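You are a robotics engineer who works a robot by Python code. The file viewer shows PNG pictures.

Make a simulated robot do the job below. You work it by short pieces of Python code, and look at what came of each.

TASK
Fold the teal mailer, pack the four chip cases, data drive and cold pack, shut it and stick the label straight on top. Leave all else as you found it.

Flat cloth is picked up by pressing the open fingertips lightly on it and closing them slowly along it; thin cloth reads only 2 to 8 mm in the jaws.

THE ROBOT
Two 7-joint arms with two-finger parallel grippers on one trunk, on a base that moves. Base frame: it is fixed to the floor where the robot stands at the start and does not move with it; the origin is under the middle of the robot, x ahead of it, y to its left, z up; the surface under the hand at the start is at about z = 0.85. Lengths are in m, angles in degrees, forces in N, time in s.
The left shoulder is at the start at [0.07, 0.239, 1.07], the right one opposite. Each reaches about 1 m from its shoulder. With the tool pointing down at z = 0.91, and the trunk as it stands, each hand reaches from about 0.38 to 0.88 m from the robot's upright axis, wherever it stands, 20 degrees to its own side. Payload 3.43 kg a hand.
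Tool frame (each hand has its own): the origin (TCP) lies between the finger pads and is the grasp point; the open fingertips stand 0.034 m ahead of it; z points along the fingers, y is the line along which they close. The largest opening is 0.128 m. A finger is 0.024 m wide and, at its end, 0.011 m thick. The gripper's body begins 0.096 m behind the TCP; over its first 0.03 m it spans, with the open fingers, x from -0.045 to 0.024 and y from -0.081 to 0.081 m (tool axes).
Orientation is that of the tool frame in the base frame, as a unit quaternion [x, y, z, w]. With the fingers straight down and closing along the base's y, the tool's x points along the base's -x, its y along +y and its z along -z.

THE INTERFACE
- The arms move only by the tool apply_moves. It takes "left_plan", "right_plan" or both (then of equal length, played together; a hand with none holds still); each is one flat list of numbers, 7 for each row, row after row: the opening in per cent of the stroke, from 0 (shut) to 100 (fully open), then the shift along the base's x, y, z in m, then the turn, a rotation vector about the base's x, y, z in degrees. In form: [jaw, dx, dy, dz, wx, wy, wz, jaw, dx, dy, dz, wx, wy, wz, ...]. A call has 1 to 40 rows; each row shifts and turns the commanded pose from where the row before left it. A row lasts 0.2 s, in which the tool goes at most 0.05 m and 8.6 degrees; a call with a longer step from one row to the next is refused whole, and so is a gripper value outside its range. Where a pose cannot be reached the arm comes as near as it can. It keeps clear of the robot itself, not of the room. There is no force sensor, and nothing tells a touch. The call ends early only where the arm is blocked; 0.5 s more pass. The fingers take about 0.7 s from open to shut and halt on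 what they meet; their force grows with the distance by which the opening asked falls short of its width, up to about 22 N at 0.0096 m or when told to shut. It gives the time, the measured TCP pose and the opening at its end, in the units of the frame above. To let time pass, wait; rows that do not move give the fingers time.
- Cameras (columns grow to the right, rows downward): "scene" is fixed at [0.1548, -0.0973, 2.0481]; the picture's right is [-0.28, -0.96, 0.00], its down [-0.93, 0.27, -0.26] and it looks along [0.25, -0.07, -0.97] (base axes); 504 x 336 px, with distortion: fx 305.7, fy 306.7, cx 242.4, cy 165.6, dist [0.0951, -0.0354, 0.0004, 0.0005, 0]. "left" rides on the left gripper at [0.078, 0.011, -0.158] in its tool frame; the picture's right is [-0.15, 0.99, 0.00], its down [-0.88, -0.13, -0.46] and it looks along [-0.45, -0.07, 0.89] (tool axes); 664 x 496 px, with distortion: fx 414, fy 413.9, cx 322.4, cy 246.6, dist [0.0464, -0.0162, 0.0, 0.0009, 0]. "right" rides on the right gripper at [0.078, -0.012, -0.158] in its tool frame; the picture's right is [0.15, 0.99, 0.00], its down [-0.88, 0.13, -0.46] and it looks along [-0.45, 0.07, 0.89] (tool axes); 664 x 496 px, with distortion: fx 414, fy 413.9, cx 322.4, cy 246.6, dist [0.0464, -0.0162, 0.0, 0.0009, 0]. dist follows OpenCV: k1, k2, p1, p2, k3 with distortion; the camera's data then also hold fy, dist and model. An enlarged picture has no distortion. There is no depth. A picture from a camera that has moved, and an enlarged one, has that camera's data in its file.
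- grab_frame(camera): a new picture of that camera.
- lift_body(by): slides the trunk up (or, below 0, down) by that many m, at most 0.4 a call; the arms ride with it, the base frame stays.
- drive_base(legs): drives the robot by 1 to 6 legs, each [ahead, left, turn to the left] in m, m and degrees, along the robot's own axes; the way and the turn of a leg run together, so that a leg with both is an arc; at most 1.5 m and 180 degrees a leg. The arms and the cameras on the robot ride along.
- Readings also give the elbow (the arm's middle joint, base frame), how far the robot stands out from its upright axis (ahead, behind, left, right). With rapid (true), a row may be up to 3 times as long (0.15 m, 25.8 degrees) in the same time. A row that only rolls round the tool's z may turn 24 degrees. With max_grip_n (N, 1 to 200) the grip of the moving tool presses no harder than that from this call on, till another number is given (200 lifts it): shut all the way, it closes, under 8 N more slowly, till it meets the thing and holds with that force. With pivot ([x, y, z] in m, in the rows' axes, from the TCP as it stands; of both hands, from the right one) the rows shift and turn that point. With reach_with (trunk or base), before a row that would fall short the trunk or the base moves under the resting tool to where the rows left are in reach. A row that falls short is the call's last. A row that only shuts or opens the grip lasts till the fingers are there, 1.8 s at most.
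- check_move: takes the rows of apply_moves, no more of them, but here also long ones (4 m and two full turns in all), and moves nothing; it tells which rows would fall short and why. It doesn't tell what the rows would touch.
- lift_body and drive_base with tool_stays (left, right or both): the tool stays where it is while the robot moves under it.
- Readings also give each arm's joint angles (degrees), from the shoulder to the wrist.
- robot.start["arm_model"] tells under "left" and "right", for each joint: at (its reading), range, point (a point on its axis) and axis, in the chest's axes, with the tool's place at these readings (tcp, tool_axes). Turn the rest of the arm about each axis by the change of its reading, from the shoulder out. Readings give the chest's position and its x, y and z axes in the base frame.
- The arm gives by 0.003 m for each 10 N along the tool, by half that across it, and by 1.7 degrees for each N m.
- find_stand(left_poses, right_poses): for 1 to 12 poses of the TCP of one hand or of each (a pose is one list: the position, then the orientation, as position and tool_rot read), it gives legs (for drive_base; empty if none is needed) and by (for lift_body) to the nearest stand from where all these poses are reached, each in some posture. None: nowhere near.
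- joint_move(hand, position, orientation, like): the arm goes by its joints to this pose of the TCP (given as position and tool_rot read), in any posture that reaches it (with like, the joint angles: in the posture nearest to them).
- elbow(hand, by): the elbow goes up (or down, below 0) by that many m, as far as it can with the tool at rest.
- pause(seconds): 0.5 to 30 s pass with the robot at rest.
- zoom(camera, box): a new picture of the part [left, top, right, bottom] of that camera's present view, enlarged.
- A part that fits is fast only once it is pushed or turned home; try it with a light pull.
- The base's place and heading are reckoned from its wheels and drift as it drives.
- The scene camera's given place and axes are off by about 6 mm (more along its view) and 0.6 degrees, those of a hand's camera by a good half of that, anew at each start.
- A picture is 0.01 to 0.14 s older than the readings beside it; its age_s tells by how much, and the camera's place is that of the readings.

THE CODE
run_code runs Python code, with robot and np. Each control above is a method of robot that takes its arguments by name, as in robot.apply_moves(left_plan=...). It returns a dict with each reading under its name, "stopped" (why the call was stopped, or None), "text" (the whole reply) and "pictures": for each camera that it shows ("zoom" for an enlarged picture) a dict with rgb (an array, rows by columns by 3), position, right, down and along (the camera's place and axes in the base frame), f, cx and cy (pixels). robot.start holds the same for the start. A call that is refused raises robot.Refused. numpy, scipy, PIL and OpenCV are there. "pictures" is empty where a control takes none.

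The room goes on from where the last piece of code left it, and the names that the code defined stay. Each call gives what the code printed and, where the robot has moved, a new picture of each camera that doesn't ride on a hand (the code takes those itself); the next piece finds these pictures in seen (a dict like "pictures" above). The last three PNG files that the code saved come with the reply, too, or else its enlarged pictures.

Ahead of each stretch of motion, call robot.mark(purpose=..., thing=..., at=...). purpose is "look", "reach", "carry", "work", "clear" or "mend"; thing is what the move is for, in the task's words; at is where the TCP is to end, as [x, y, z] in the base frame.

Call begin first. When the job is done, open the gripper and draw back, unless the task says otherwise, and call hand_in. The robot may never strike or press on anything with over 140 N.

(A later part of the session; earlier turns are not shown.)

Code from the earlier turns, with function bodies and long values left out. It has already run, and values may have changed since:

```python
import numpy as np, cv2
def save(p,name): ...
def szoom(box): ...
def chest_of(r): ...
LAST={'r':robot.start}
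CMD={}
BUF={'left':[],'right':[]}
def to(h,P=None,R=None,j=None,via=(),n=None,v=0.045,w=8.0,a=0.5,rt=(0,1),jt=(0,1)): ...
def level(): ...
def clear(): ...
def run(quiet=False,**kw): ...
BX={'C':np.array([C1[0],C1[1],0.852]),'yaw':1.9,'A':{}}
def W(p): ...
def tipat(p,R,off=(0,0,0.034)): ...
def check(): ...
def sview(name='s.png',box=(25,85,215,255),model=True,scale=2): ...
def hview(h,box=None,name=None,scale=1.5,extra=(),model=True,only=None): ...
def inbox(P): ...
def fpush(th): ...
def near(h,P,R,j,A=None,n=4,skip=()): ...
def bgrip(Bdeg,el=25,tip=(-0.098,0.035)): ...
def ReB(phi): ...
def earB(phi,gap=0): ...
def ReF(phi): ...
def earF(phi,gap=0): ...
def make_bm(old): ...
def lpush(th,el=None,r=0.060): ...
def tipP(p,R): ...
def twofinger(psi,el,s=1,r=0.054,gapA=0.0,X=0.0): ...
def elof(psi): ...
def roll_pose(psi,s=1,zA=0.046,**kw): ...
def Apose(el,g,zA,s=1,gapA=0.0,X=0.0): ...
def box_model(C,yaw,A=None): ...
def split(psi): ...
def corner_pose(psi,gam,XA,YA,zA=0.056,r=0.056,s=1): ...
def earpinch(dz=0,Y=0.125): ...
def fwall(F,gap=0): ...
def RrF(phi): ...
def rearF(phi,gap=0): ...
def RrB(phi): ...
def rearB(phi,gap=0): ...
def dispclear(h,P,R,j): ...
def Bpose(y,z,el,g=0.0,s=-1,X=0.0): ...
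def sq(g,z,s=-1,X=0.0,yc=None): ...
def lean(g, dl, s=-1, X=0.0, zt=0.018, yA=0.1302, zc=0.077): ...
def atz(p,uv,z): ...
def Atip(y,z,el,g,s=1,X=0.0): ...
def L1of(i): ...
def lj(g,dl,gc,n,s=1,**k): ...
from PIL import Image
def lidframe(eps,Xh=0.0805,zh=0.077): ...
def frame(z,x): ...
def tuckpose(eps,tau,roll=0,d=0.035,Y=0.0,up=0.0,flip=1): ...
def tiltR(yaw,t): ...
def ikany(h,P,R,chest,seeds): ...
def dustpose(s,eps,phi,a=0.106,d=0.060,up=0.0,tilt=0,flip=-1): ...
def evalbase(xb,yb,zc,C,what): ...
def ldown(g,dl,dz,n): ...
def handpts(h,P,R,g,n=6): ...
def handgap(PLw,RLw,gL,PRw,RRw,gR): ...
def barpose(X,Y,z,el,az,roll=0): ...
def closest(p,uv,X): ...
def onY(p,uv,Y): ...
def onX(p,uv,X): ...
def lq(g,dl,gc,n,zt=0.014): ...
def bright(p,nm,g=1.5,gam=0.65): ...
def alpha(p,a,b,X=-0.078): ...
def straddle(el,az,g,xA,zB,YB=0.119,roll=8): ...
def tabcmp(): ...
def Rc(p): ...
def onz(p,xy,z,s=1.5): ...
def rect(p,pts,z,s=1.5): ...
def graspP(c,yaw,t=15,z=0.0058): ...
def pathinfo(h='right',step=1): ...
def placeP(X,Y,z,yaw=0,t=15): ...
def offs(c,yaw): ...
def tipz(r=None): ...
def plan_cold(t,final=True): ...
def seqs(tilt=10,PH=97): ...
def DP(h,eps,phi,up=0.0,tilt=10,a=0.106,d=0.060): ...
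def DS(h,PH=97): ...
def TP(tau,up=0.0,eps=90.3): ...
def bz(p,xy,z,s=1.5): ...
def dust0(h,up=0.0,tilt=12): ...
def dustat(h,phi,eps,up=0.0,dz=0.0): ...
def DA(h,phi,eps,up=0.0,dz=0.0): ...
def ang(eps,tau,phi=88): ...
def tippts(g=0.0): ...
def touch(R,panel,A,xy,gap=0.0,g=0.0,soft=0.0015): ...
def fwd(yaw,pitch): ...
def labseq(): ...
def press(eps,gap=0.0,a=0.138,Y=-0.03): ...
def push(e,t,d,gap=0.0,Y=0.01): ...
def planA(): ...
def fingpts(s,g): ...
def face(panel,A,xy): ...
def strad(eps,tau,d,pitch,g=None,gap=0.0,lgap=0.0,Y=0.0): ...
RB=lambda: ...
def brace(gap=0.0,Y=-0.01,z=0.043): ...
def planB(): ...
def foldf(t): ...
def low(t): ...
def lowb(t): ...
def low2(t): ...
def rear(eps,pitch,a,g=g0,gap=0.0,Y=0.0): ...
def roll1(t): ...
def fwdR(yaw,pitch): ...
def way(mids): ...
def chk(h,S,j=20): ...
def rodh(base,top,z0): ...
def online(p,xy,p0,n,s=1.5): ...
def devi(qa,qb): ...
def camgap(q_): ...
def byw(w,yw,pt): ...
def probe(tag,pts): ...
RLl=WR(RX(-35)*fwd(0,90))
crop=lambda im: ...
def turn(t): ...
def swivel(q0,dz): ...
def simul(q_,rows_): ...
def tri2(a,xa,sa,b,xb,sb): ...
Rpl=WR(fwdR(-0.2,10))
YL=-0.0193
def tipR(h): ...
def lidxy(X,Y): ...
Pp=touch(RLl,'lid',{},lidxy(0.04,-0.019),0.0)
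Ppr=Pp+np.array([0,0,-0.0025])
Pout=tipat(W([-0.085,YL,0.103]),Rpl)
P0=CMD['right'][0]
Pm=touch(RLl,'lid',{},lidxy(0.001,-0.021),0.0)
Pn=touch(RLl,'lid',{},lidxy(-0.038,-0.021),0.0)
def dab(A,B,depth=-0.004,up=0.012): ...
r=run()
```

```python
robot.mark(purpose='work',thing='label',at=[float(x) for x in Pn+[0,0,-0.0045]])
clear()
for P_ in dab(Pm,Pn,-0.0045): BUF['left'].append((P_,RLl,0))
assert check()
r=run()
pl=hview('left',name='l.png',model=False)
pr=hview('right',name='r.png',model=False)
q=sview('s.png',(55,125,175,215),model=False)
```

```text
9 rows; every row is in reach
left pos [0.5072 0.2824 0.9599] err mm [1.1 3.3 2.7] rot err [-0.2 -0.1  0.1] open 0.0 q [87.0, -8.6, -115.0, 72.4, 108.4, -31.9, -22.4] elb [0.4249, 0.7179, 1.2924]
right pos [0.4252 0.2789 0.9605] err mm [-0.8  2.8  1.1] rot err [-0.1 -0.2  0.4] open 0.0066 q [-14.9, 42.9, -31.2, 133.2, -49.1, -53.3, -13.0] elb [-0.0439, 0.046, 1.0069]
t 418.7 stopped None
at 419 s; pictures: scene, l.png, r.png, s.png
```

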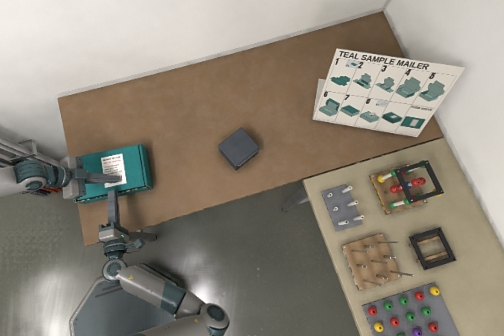

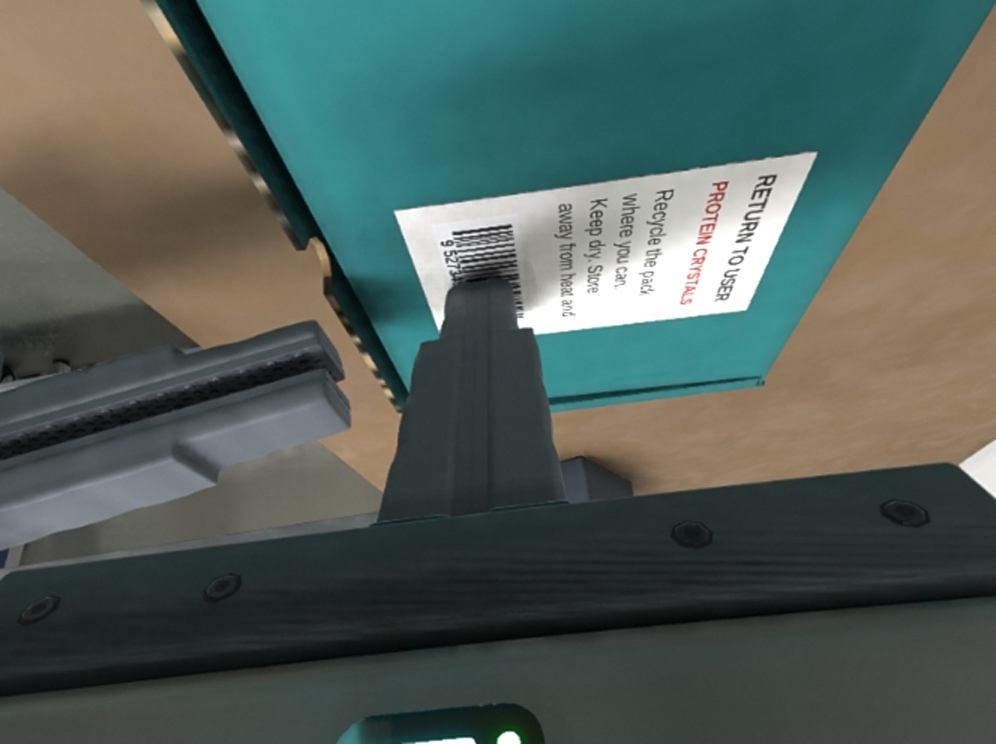

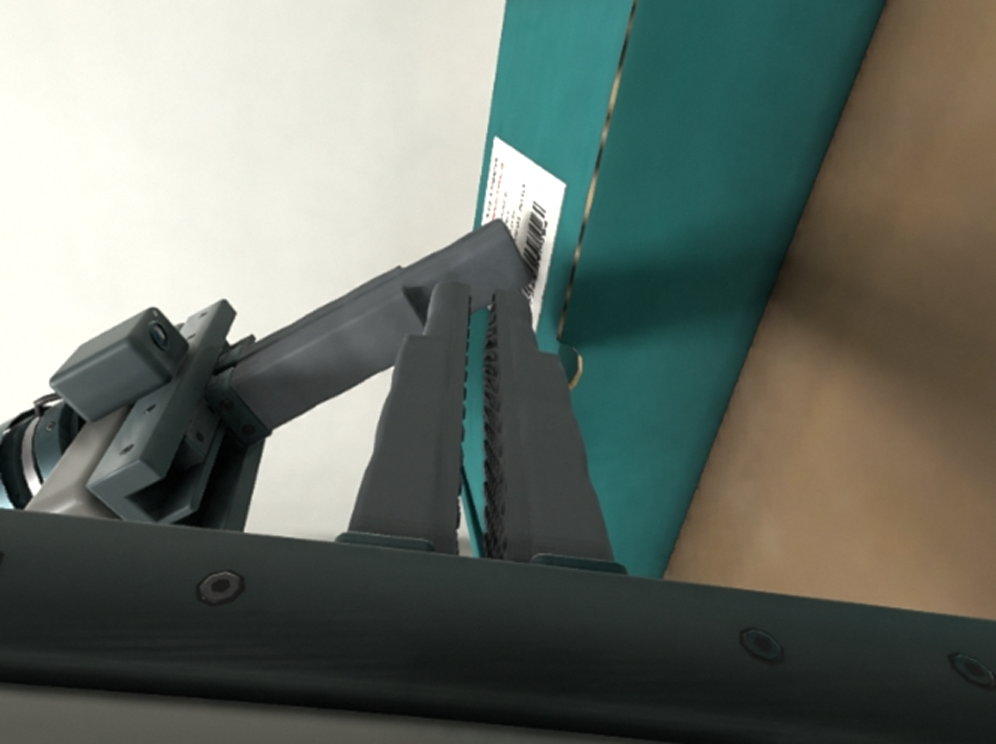

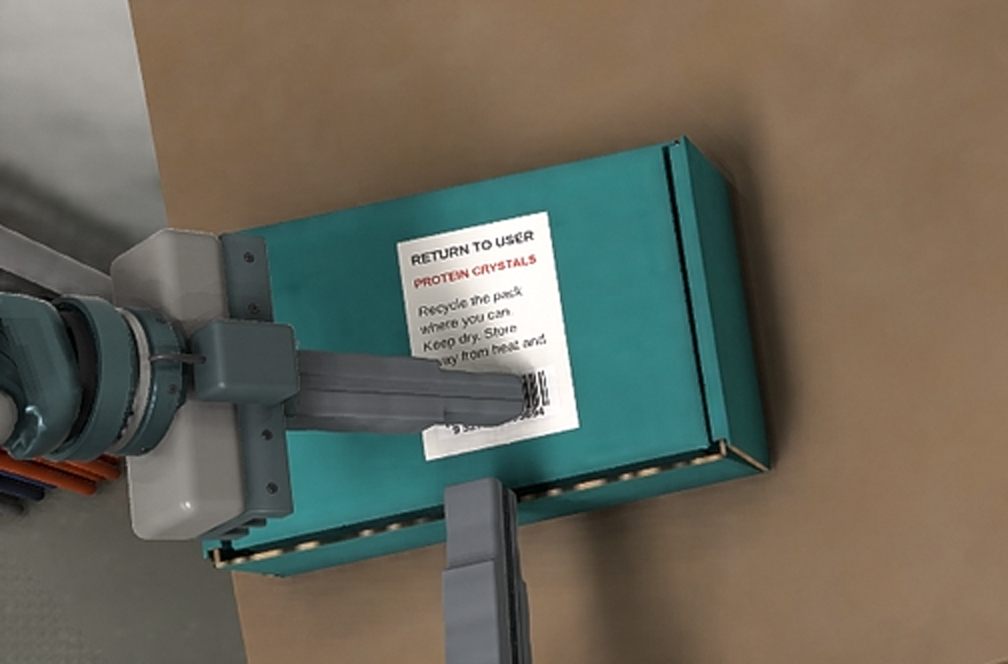

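```python
Pu=Pn+np.array([0.012,0.02,0.075])
robot.mark(purpose='clear',thing='label',at=[float(x) for x in Pu])
clear()
to('left',Pu,RLl,0,via=[Pn+np.array([0,0,0.035])],n=5)
assert check()
r=run()
pl=hview('left',name='l.png',model=False)
pr=hview('right',(270,60,470,260),name='r.png',model=False)
q=sview('s.png',(65,135,165,205),model=False)
```

```text
5 rows; every row is in reach
left pos [0.5148 0.3017 1.0372] err mm [-3.3  2.6  0.5] rot err [ 0. -0.  0.] open 0.0 q [93.9, -4.4, -111.0, 78.4, 110.9, -36.2, -20.8] elb [0.4303, 0.7487, 1.341]
right pos [0.4252 0.279  0.9605] err mm [-0.8  2.9  1.1] rot err [-0.1 -0.2  0.4] open 0.0066 q [-14.9, 42.9, -31.1, 133.2, -49.1, -53.3, -13.0] elb [-0.0411, 0.0475, 1.0047]
t 420.2 stopped None
at 420 s; pictures: scene, l.png, r.png, s.png
```

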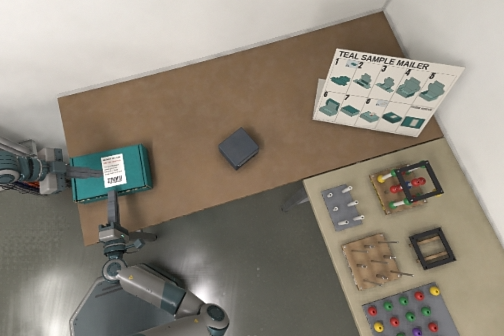

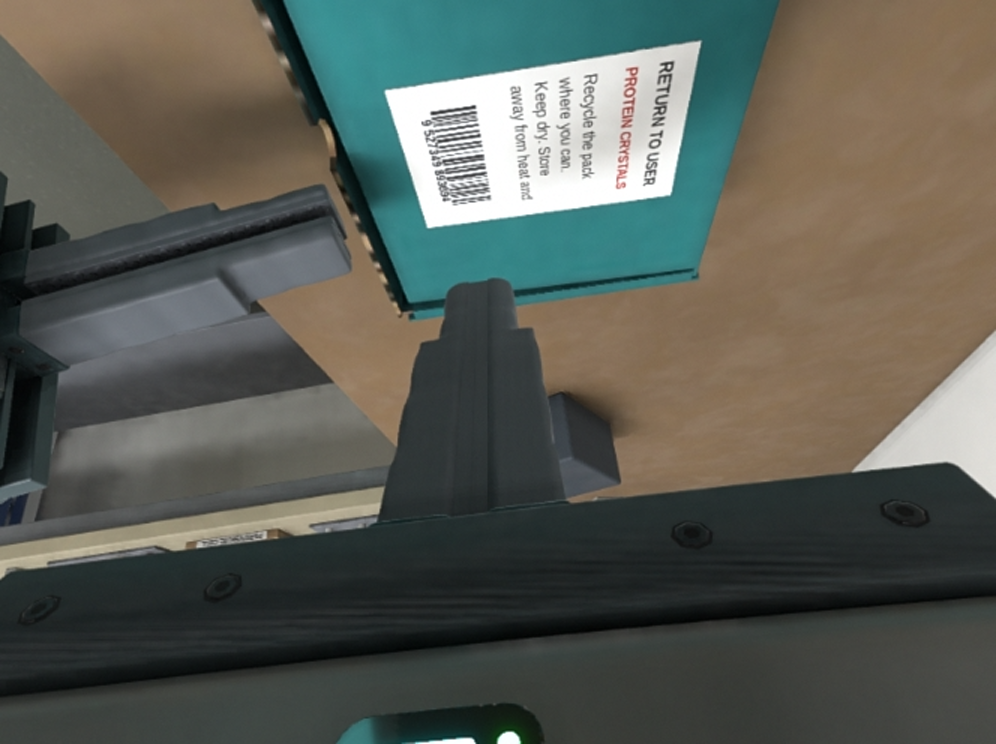

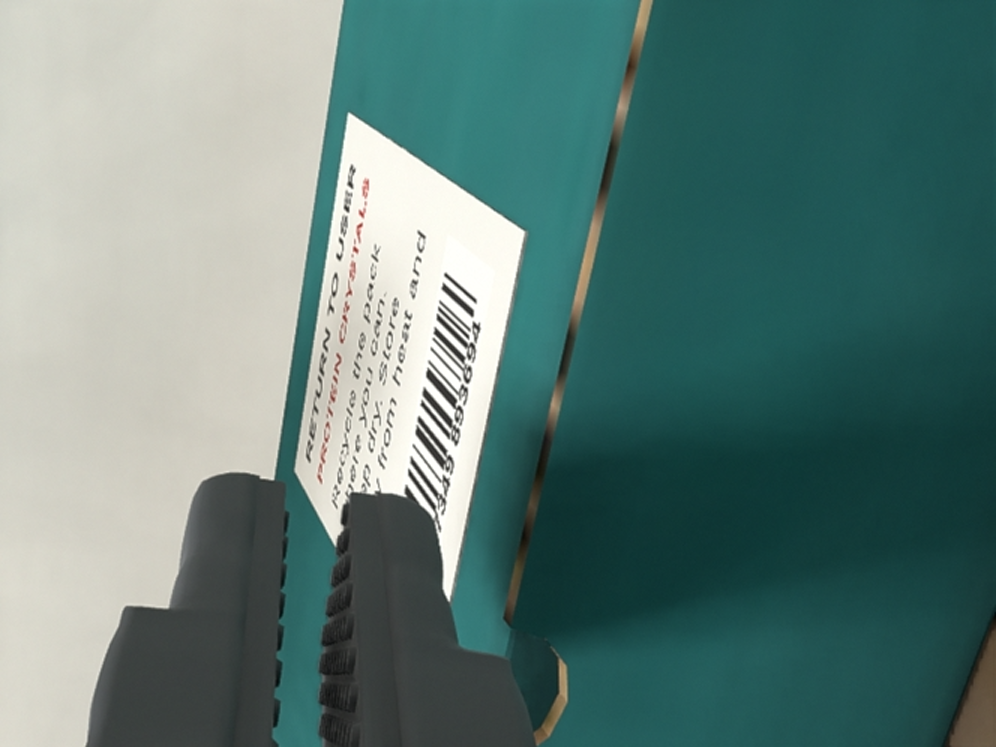

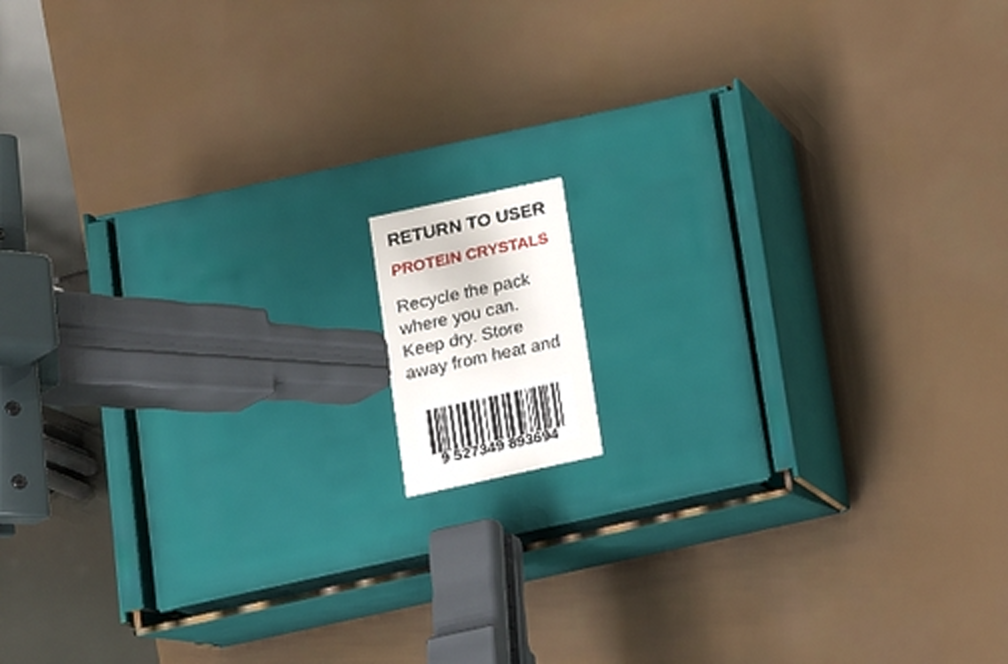

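```python
zl=BX['C'][2]+0.0772
a=rect(q,[(369,217),(561,178),(603,454),(406,496)],zl+0.0005,2); b=rect(q,[(112,218),(710,93),(770,477),(159,609)],zl-0.001,2)
print('label',a,np.round(inbox(a['c']),4)); print('lid',b,np.round(inbox(b['c']),4))
p=szoom((308,42,472,146)); save(p,'a.png')
im=cv2.resize(p['rgb'],None,fx=2.4,fy=2.4,interpolation=cv2.INTER_CUBIC); Image.fromarray(im).save('a.png')
p=szoom((372,95,440,140)); im=cv2.resize(p['rgb'],None,fx=2,fy=2,interpolation=cv2.INTER_CUBIC); Image.fromarray(im).save('b.png')
```

```text
label {'c': array([0.5443, 0.2705, 0.9282]), 'l1': np.float64(0.0764), 'l2': np.float64(0.1158), 'a1': np.float64(-93.1), 'a2': np.float64(177.9)} [-0.     -0.0183  0.0777]
lid {'c': array([0.5452, 0.2889, 0.9267]), 'l1': np.float64(0.2375), 'l2': np.float64(0.1616), 'a1': np.float64(-92.8), 'a2': np.float64(177.9)} [-0.0001  0.0001  0.0762]
at 420 s; pictures: a.png, b.png
```

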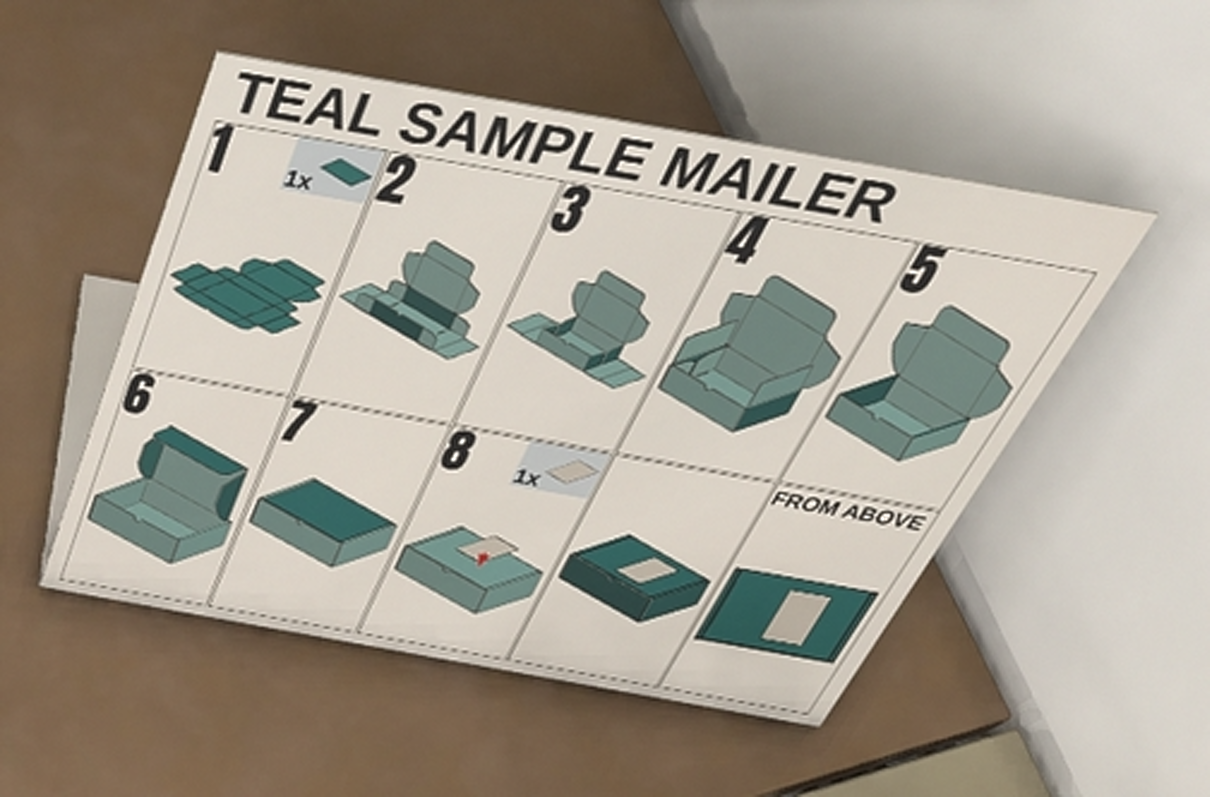

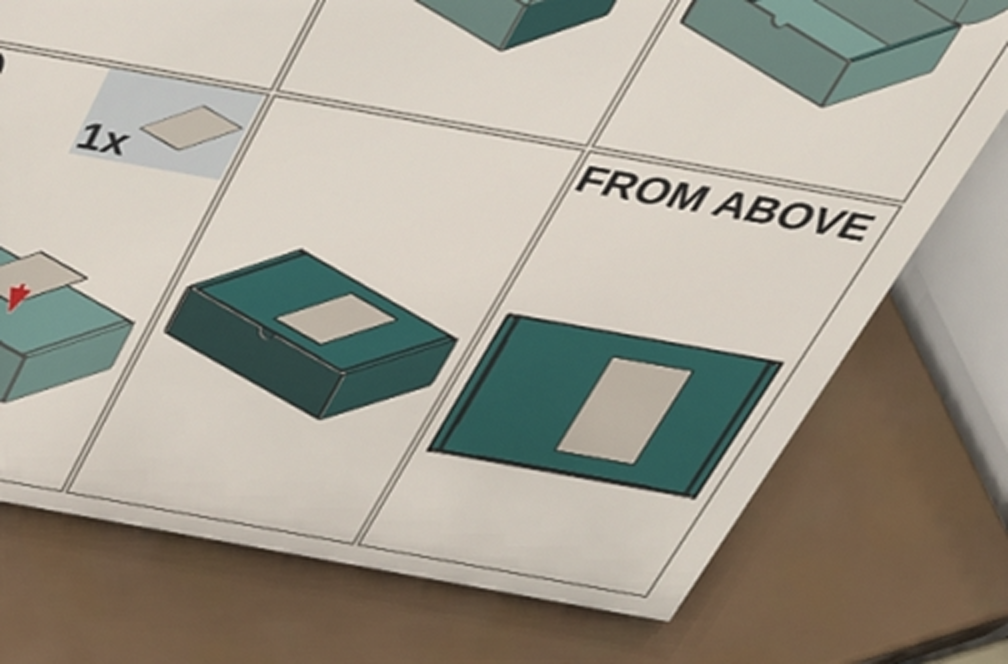

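```python
PRe=np.array([0.385,0.14,1.08]); RRe=fwdR(12,8)
PLe=np.array([0.50,0.40,1.17])
clear()
to('right',PRe,RRe,100,via=[CMD['right'][0]+np.array([-0.03,-0.02,0.07])],n=9,jt=(0.3,1))
to('left',PLe,RLl,100,n=9,jt=(0.1,1))
level()
c2=chest_of(LAST['r'])
o=simul(np.array(LAST['r']['right_joint angles']),BUF['right'])
for (qn,d,e),a,b in zip(o,BUF['left'],BUF['right']): print(np.round(qn,0),round(d,1),np.round(e,3),near('right',*b,n=1),near('left',*a,n=1),handgap(a[0],a[1],a[2]*0.00128,b[0],b[1],b[2]*0.00128))
print(check()); clear()
```

```text
[-15.  45. -31. 135. -47. -54. -13.] 1.8 [-0.041  0.034  1.012] [(23.1, ('F', 'finger+1'))] [(83.3, ('lid', 'finger+1'))] (0.061, 'finger-1')
[-16.  48. -29. 137. -46. -53. -12.] 3.0 [-0.043  0.017  1.028] [(37.6, ('F', 'finger+1'))] [(96.8, ('lid', 'finger+1'))] (0.065, 'finger-1')
[-18.  52. -27. 139. -45. -52. -10.] 4.1 [-0.045 -0.004  1.052] [(54.5, ('F', 'finger+1'))] [(113.0, ('lid', 'finger+1'))] (0.072, 'finger-1')
[-22.  57. -24. 141. -44. -50.  -7.] 5.1 [-0.048 -0.029  1.085] [(62.0, ('F', 'finger+1'))] [(130.8, ('lid', 'finger+1'))] (0.079, 'finger-1')
[-27.  63. -18. 142. -45. -47.  -1.] 6.1 [-0.05  -0.054  1.127] [(68.7, ('F', 'finger+1'))] [(149.1, ('lid', 'finger+1'))] (0.099, 'finger-1')
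[-36.  69. -10. 142. -49. -45.   8.] 8.9 [-0.051 -0.076  1.177] [(74.4, ('F', 'finger+1'))] [(167.0, ('lid', 'finger+1'))] (0.129, 'finger-1')
[-50.  75.   4. 141. -54. -43.  19.] 14.7 [-0.05  -0.091  1.228] [(78.6, ('F', 'finger+1'))] [(183.1, ('lid', 'finger+1'))] (0.161, 'finger-1')
[-58.  67.  19. 139. -50. -30.  16.] 14.8 [-0.102 -0.076  1.213] [(83.4, ('F', 'finger+1'))] [(196.6, ('lid', 'finger+1'))] (0.191, 'finger-1')
[-58.  61.  25. 138. -44. -20.   9.] 9.8 [-0.135 -0.06   1.195] [(87.4, ('F', 'finger+1'))] [(206.2, ('lid', 'finger+1'))] (0.213, 'finger-1')
9 rows; every row is in reach
True
at 420 s; pictures: scene
```

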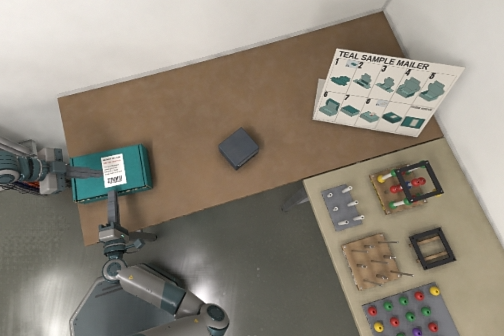

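```python
for PRe,RRe in[(np.array([0.40,0.08,1.02]),fwdR(15,8)),(np.array([0.41,0.10,1.05]),fwdR(10,5)),(np.array([0.40,0.10,1.02]),fwdR(0,5))]:
    clear()
    to('right',PRe,RRe,100,via=[CMD['right'][0]+np.array([-0.025,-0.04,0.05])],n=9,jt=(0.35,1))
    o=simul(np.array(LAST['r']['right_joint angles']),BUF['right'])
    for (qn,d,e),b in zip(o,BUF['right']): print(np.round(qn,0),round(d,1),np.round(e,3),near('right',*b,n=1))
    print(check()); clear()
print([ (j['at'],j['range']) for j in robot.start['arm_model']['right']['joints']] if 'joints' in robot.start['arm_model']['right'] else robot.start['arm_model']['right'])
```

```text
[-15.  45. -30. 134. -48. -53. -12.] 2.1 [-0.042  0.032  1.014] [(20.0, ('F', 'finger+1'))]
[-17.  49. -29. 135. -47. -51. -10.] 3.5 [-0.045  0.012  1.034] [(29.7, ('F', 'finger+1'))]
[-20.  53. -26. 136. -47. -48.  -6.] 4.6 [-0.05  -0.011  1.062] [(40.3, ('F', 'finger+1'))]
[-25.  58. -21. 136. -48. -44.   0.] 6.4 [-0.055 -0.036  1.099] [(43.5, ('F', 'finger+1'))]
[-32.  64. -14. 135. -52. -39.   9.] 9.2 [-0.062 -0.058  1.139] [(40.7, ('F', 'finger+1'))]
[-41.  67.  -4. 132. -59. -34.  21.] 11.5 [-0.071 -0.072  1.176] [(38.1, ('F', 'finger+1'))]
[-50.  68.   8. 128. -69. -28.  34.] 13.2 [-0.085 -0.077  1.199] [(41.8, ('F', 'finger+1'))]
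[-53.  63.  17. 125. -82. -17.  47.] 13.3 [-0.117 -0.063  1.187] [(58.4, ('R1', 'finger+1'))]
[ -54.   60.   22.  121. -106.  -11.   72.] 24.2 [-0.13  -0.056  1.179] [(75.8, ('R1', 'finger+1'))]
9 rows; every row is in reach
True
[-15.  45. -30. 134. -48. -53. -12.] 1.8 [-0.043  0.034  1.012] [(20.3, ('F', 'finger+1'))]
[-17.  48. -29. 135. -48. -51. -10.] 3.0 [-0.046  0.017  1.029] [(30.8, ('F', 'finger+1'))]
[-20.  52. -26. 136. -48. -49.  -7.] 3.9 [-0.051 -0.004  1.053] [(43.1, ('F', 'finger+1'))]
[-23.  56. -22. 137. -49. -46.  -2.] 5.2 [-0.056 -0.026  1.084] [(49.0, ('F', 'finger+1'))]
[-29.  61. -16. 136. -51. -43.   6.] 7.3 [-0.061 -0.048  1.12 ] [(49.5, ('F', 'finger+1'))]
[-36.  65.  -8. 135. -55. -39.  15.] 9.1 [-0.066 -0.065  1.158] [(49.0, ('R1', 'finger+1'))]
[-45.  68.   2. 133. -61. -35.  24.] 10.0 [-0.074 -0.076  1.189] [(49.9, ('R1', 'finger+1'))]
[-53.  69.  12. 130. -67. -31.  34.] 9.4 [-0.084 -0.08   1.208] [(56.7, ('R1', 'finger+1'))]
[-53.  63.  18. 128. -70. -21.  36.] 9.7 [-0.113 -0.066  1.189] [(67.4, ('R1', 'finger+1'))]
9 rows; every row is in reach
True
[-15.  44. -30. 134. -48. -54. -13.] 1.2 [-0.043  0.037  1.009] [(20.2, ('F', 'finger+1'))]
[-17.  46. -29. 135. -48. -53. -11.] 2.1 [-0.047  0.025  1.022] [(30.1, ('F', 'finger+1'))]
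[-19.  49. -27. 136. -48. -52.  -9.] 2.9 [-0.053  0.009  1.039] [(40.9, ('F', 'finger+1'))]
[-22.  53. -23. 137. -49. -51.  -5.] 4.0 [-0.06  -0.01   1.062] [(44.3, ('F', 'finger+1'))]
[-26.  56. -19. 137. -51. -49.   1.] 5.5 [-0.067 -0.028  1.09 ] [(41.7, ('F', 'finger+1'))]
[-32.  60. -13. 136. -53. -46.   7.] 6.8 [-0.074 -0.045  1.12 ] [(37.9, ('F', 'finger+1'))]
[-38.  63.  -7. 134. -57. -44.  15.] 7.4 [-0.08  -0.058  1.148] [(35.7, ('F', 'finger+1'))]
[-43.  65.  -1. 132. -60. -42.  22.] 6.8 [-0.087 -0.065  1.169] [(46.2, ('R1', 'finger+1'))]
[-47.  65.   4. 130. -63. -39.  27.] 5.0 [-0.093 -0.068  1.18 ] [(60.0, ('R1', 'finger+1'))]
9 rows; every row is in reach
True
{'at': [101.4, 11.02, -61.01, 107.89, -68.08, 115.09, -75.3], 'range': [[-66.0, 170.0], [-23.0, 147.0], [-147.0, 147.0], [2.0, 144.0], [-164.0, 164.0], [-115.0, 115.0], [-172.0, 172.0]], 'point': [[0.066, -0.1652, 0.0003], [0.066, -0.2414, 0.0002], [0.1896, -0.266, 0.0255], [0.48, -0.2954, 0.1013], [0.4855, -0.1985, 0.1583], [0.4324, 0.0018, 0.2555], [0.4327, 0.0019, 0.2005]], 'axis': [[0.0, -1.0, -0.0018], [0.2014, 0.0018, -0.9795], [0.9615, -0.1915, 0.1973], [-0.2669, -0.4772, 0.8373], [-0.2323, 0.875, 0.4246], [-0.9673, -0.2535, -0.0069], [0.0065, 0.0025, -1.0]], 'slides': [False, False, False, False, False, False, False], 'tcp': [0.4339, 0.0024, 0.0195], 'tool_axes': [[-1.0, 0.0003, -0.0065], [0.0002, 1.0, 0.0025], [0.0065, 0.0025, -1.0]]}
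at 420 s; pictures: scene
```

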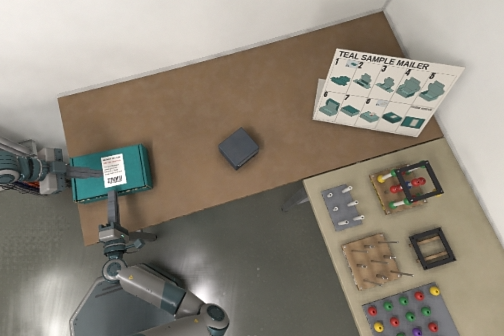

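```python
PRe=np.array([0.40,0.08,1.05]); RRe=fwdR(3,5)
robot.mark(purpose='clear',thing='teal mailer',at=[float(x) for x in PRe])
clear()
to('right',PRe,RRe,100,via=[CMD['right'][0]+np.array([-0.025,-0.04,0.06])],n=10,jt=(0.35,1))
to('left',PLe,RLl,100,n=10,jt=(0.1,1))
assert check()
r=run()
pl=hview('left',name='l.png',model=False)
q=sview('s.png',(55,125,175,215),model=False)
s0=robot.start['pictures']['scene']['rgb']; s1=robot.grab_frame(camera='scene')['pictures']['scene']['rgb']
Image.fromarray(cv2.resize(np.vstack([s0,s1]),None,fx=2,fy=2,interpolation=cv2.INTER_CUBIC)).save('cmp.png')
```

```text
10 rows; every row is in reach
left pos [0.4992 0.4029 1.1722] err mm [-0.8  2.9  2.2] rot err [-0.1 -0.3 -0.1] open 0.128 q [106.9, 10.7, -106.4, 96.2, 115.9, -41.6, -18.4] elb [0.416, 0.8581, 1.4413]
right pos [0.4007 0.0817 1.0495] err mm [ 0.7  1.7 -0.5] rot err [-0.   0.2  0. ] open 0.1278 q [-56.6, 62.9, 19.4, 130.1, -62.8, -29.0, 29.4] elb [-0.1231, -0.0587, 1.1986]
t 423.3 stopped None
at 423 s; pictures: scene, l.png, s.png, cmp.png
```

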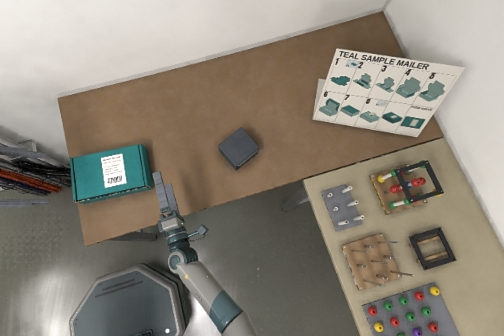

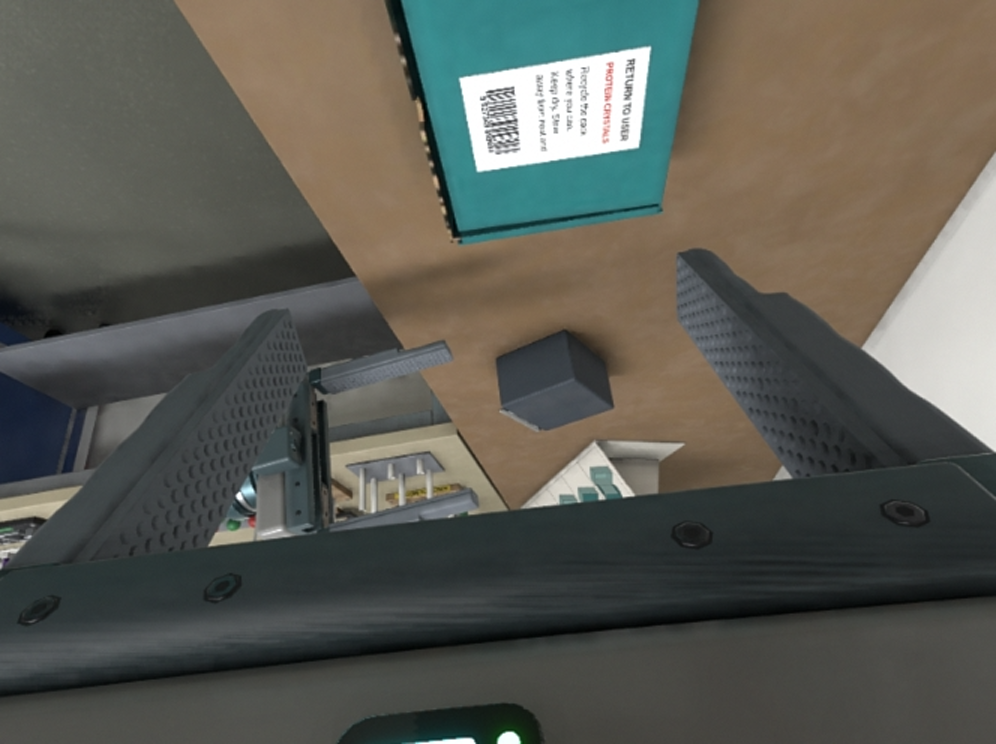

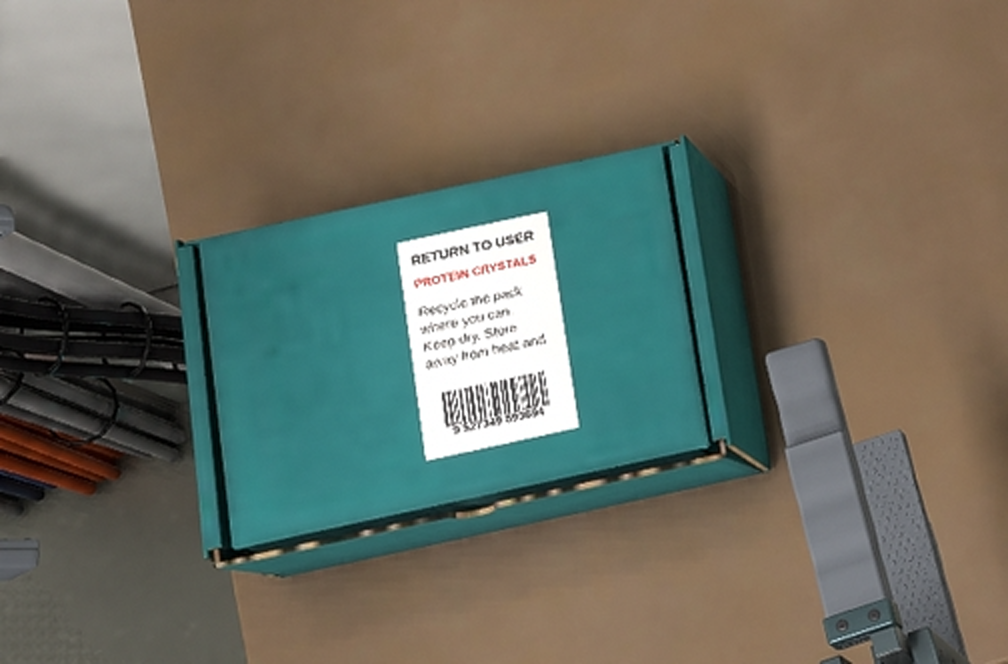

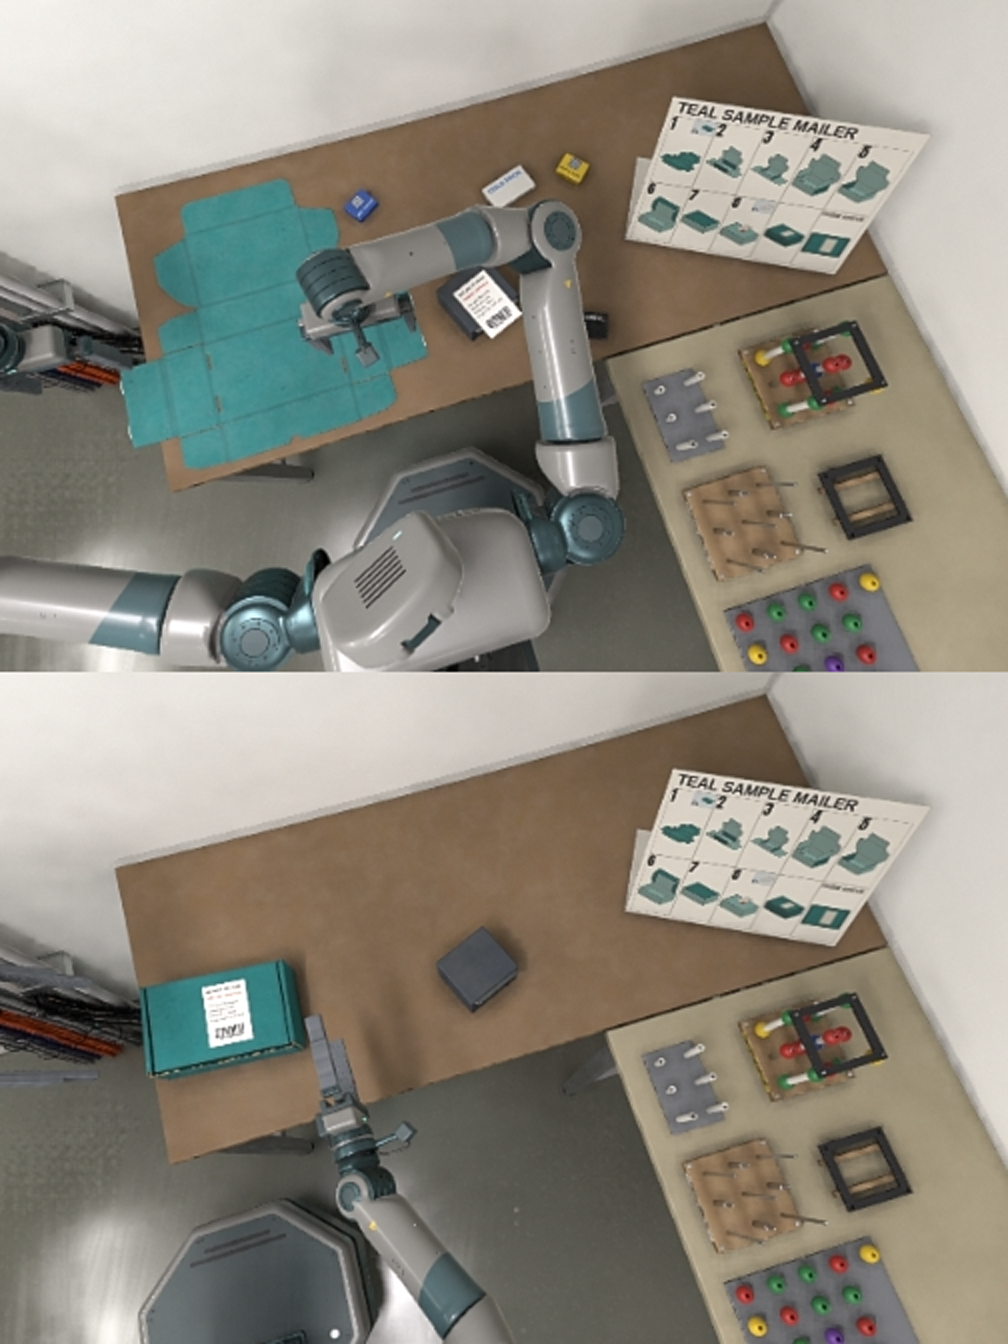

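Request:
hand_in()

```text
Handed in.
```

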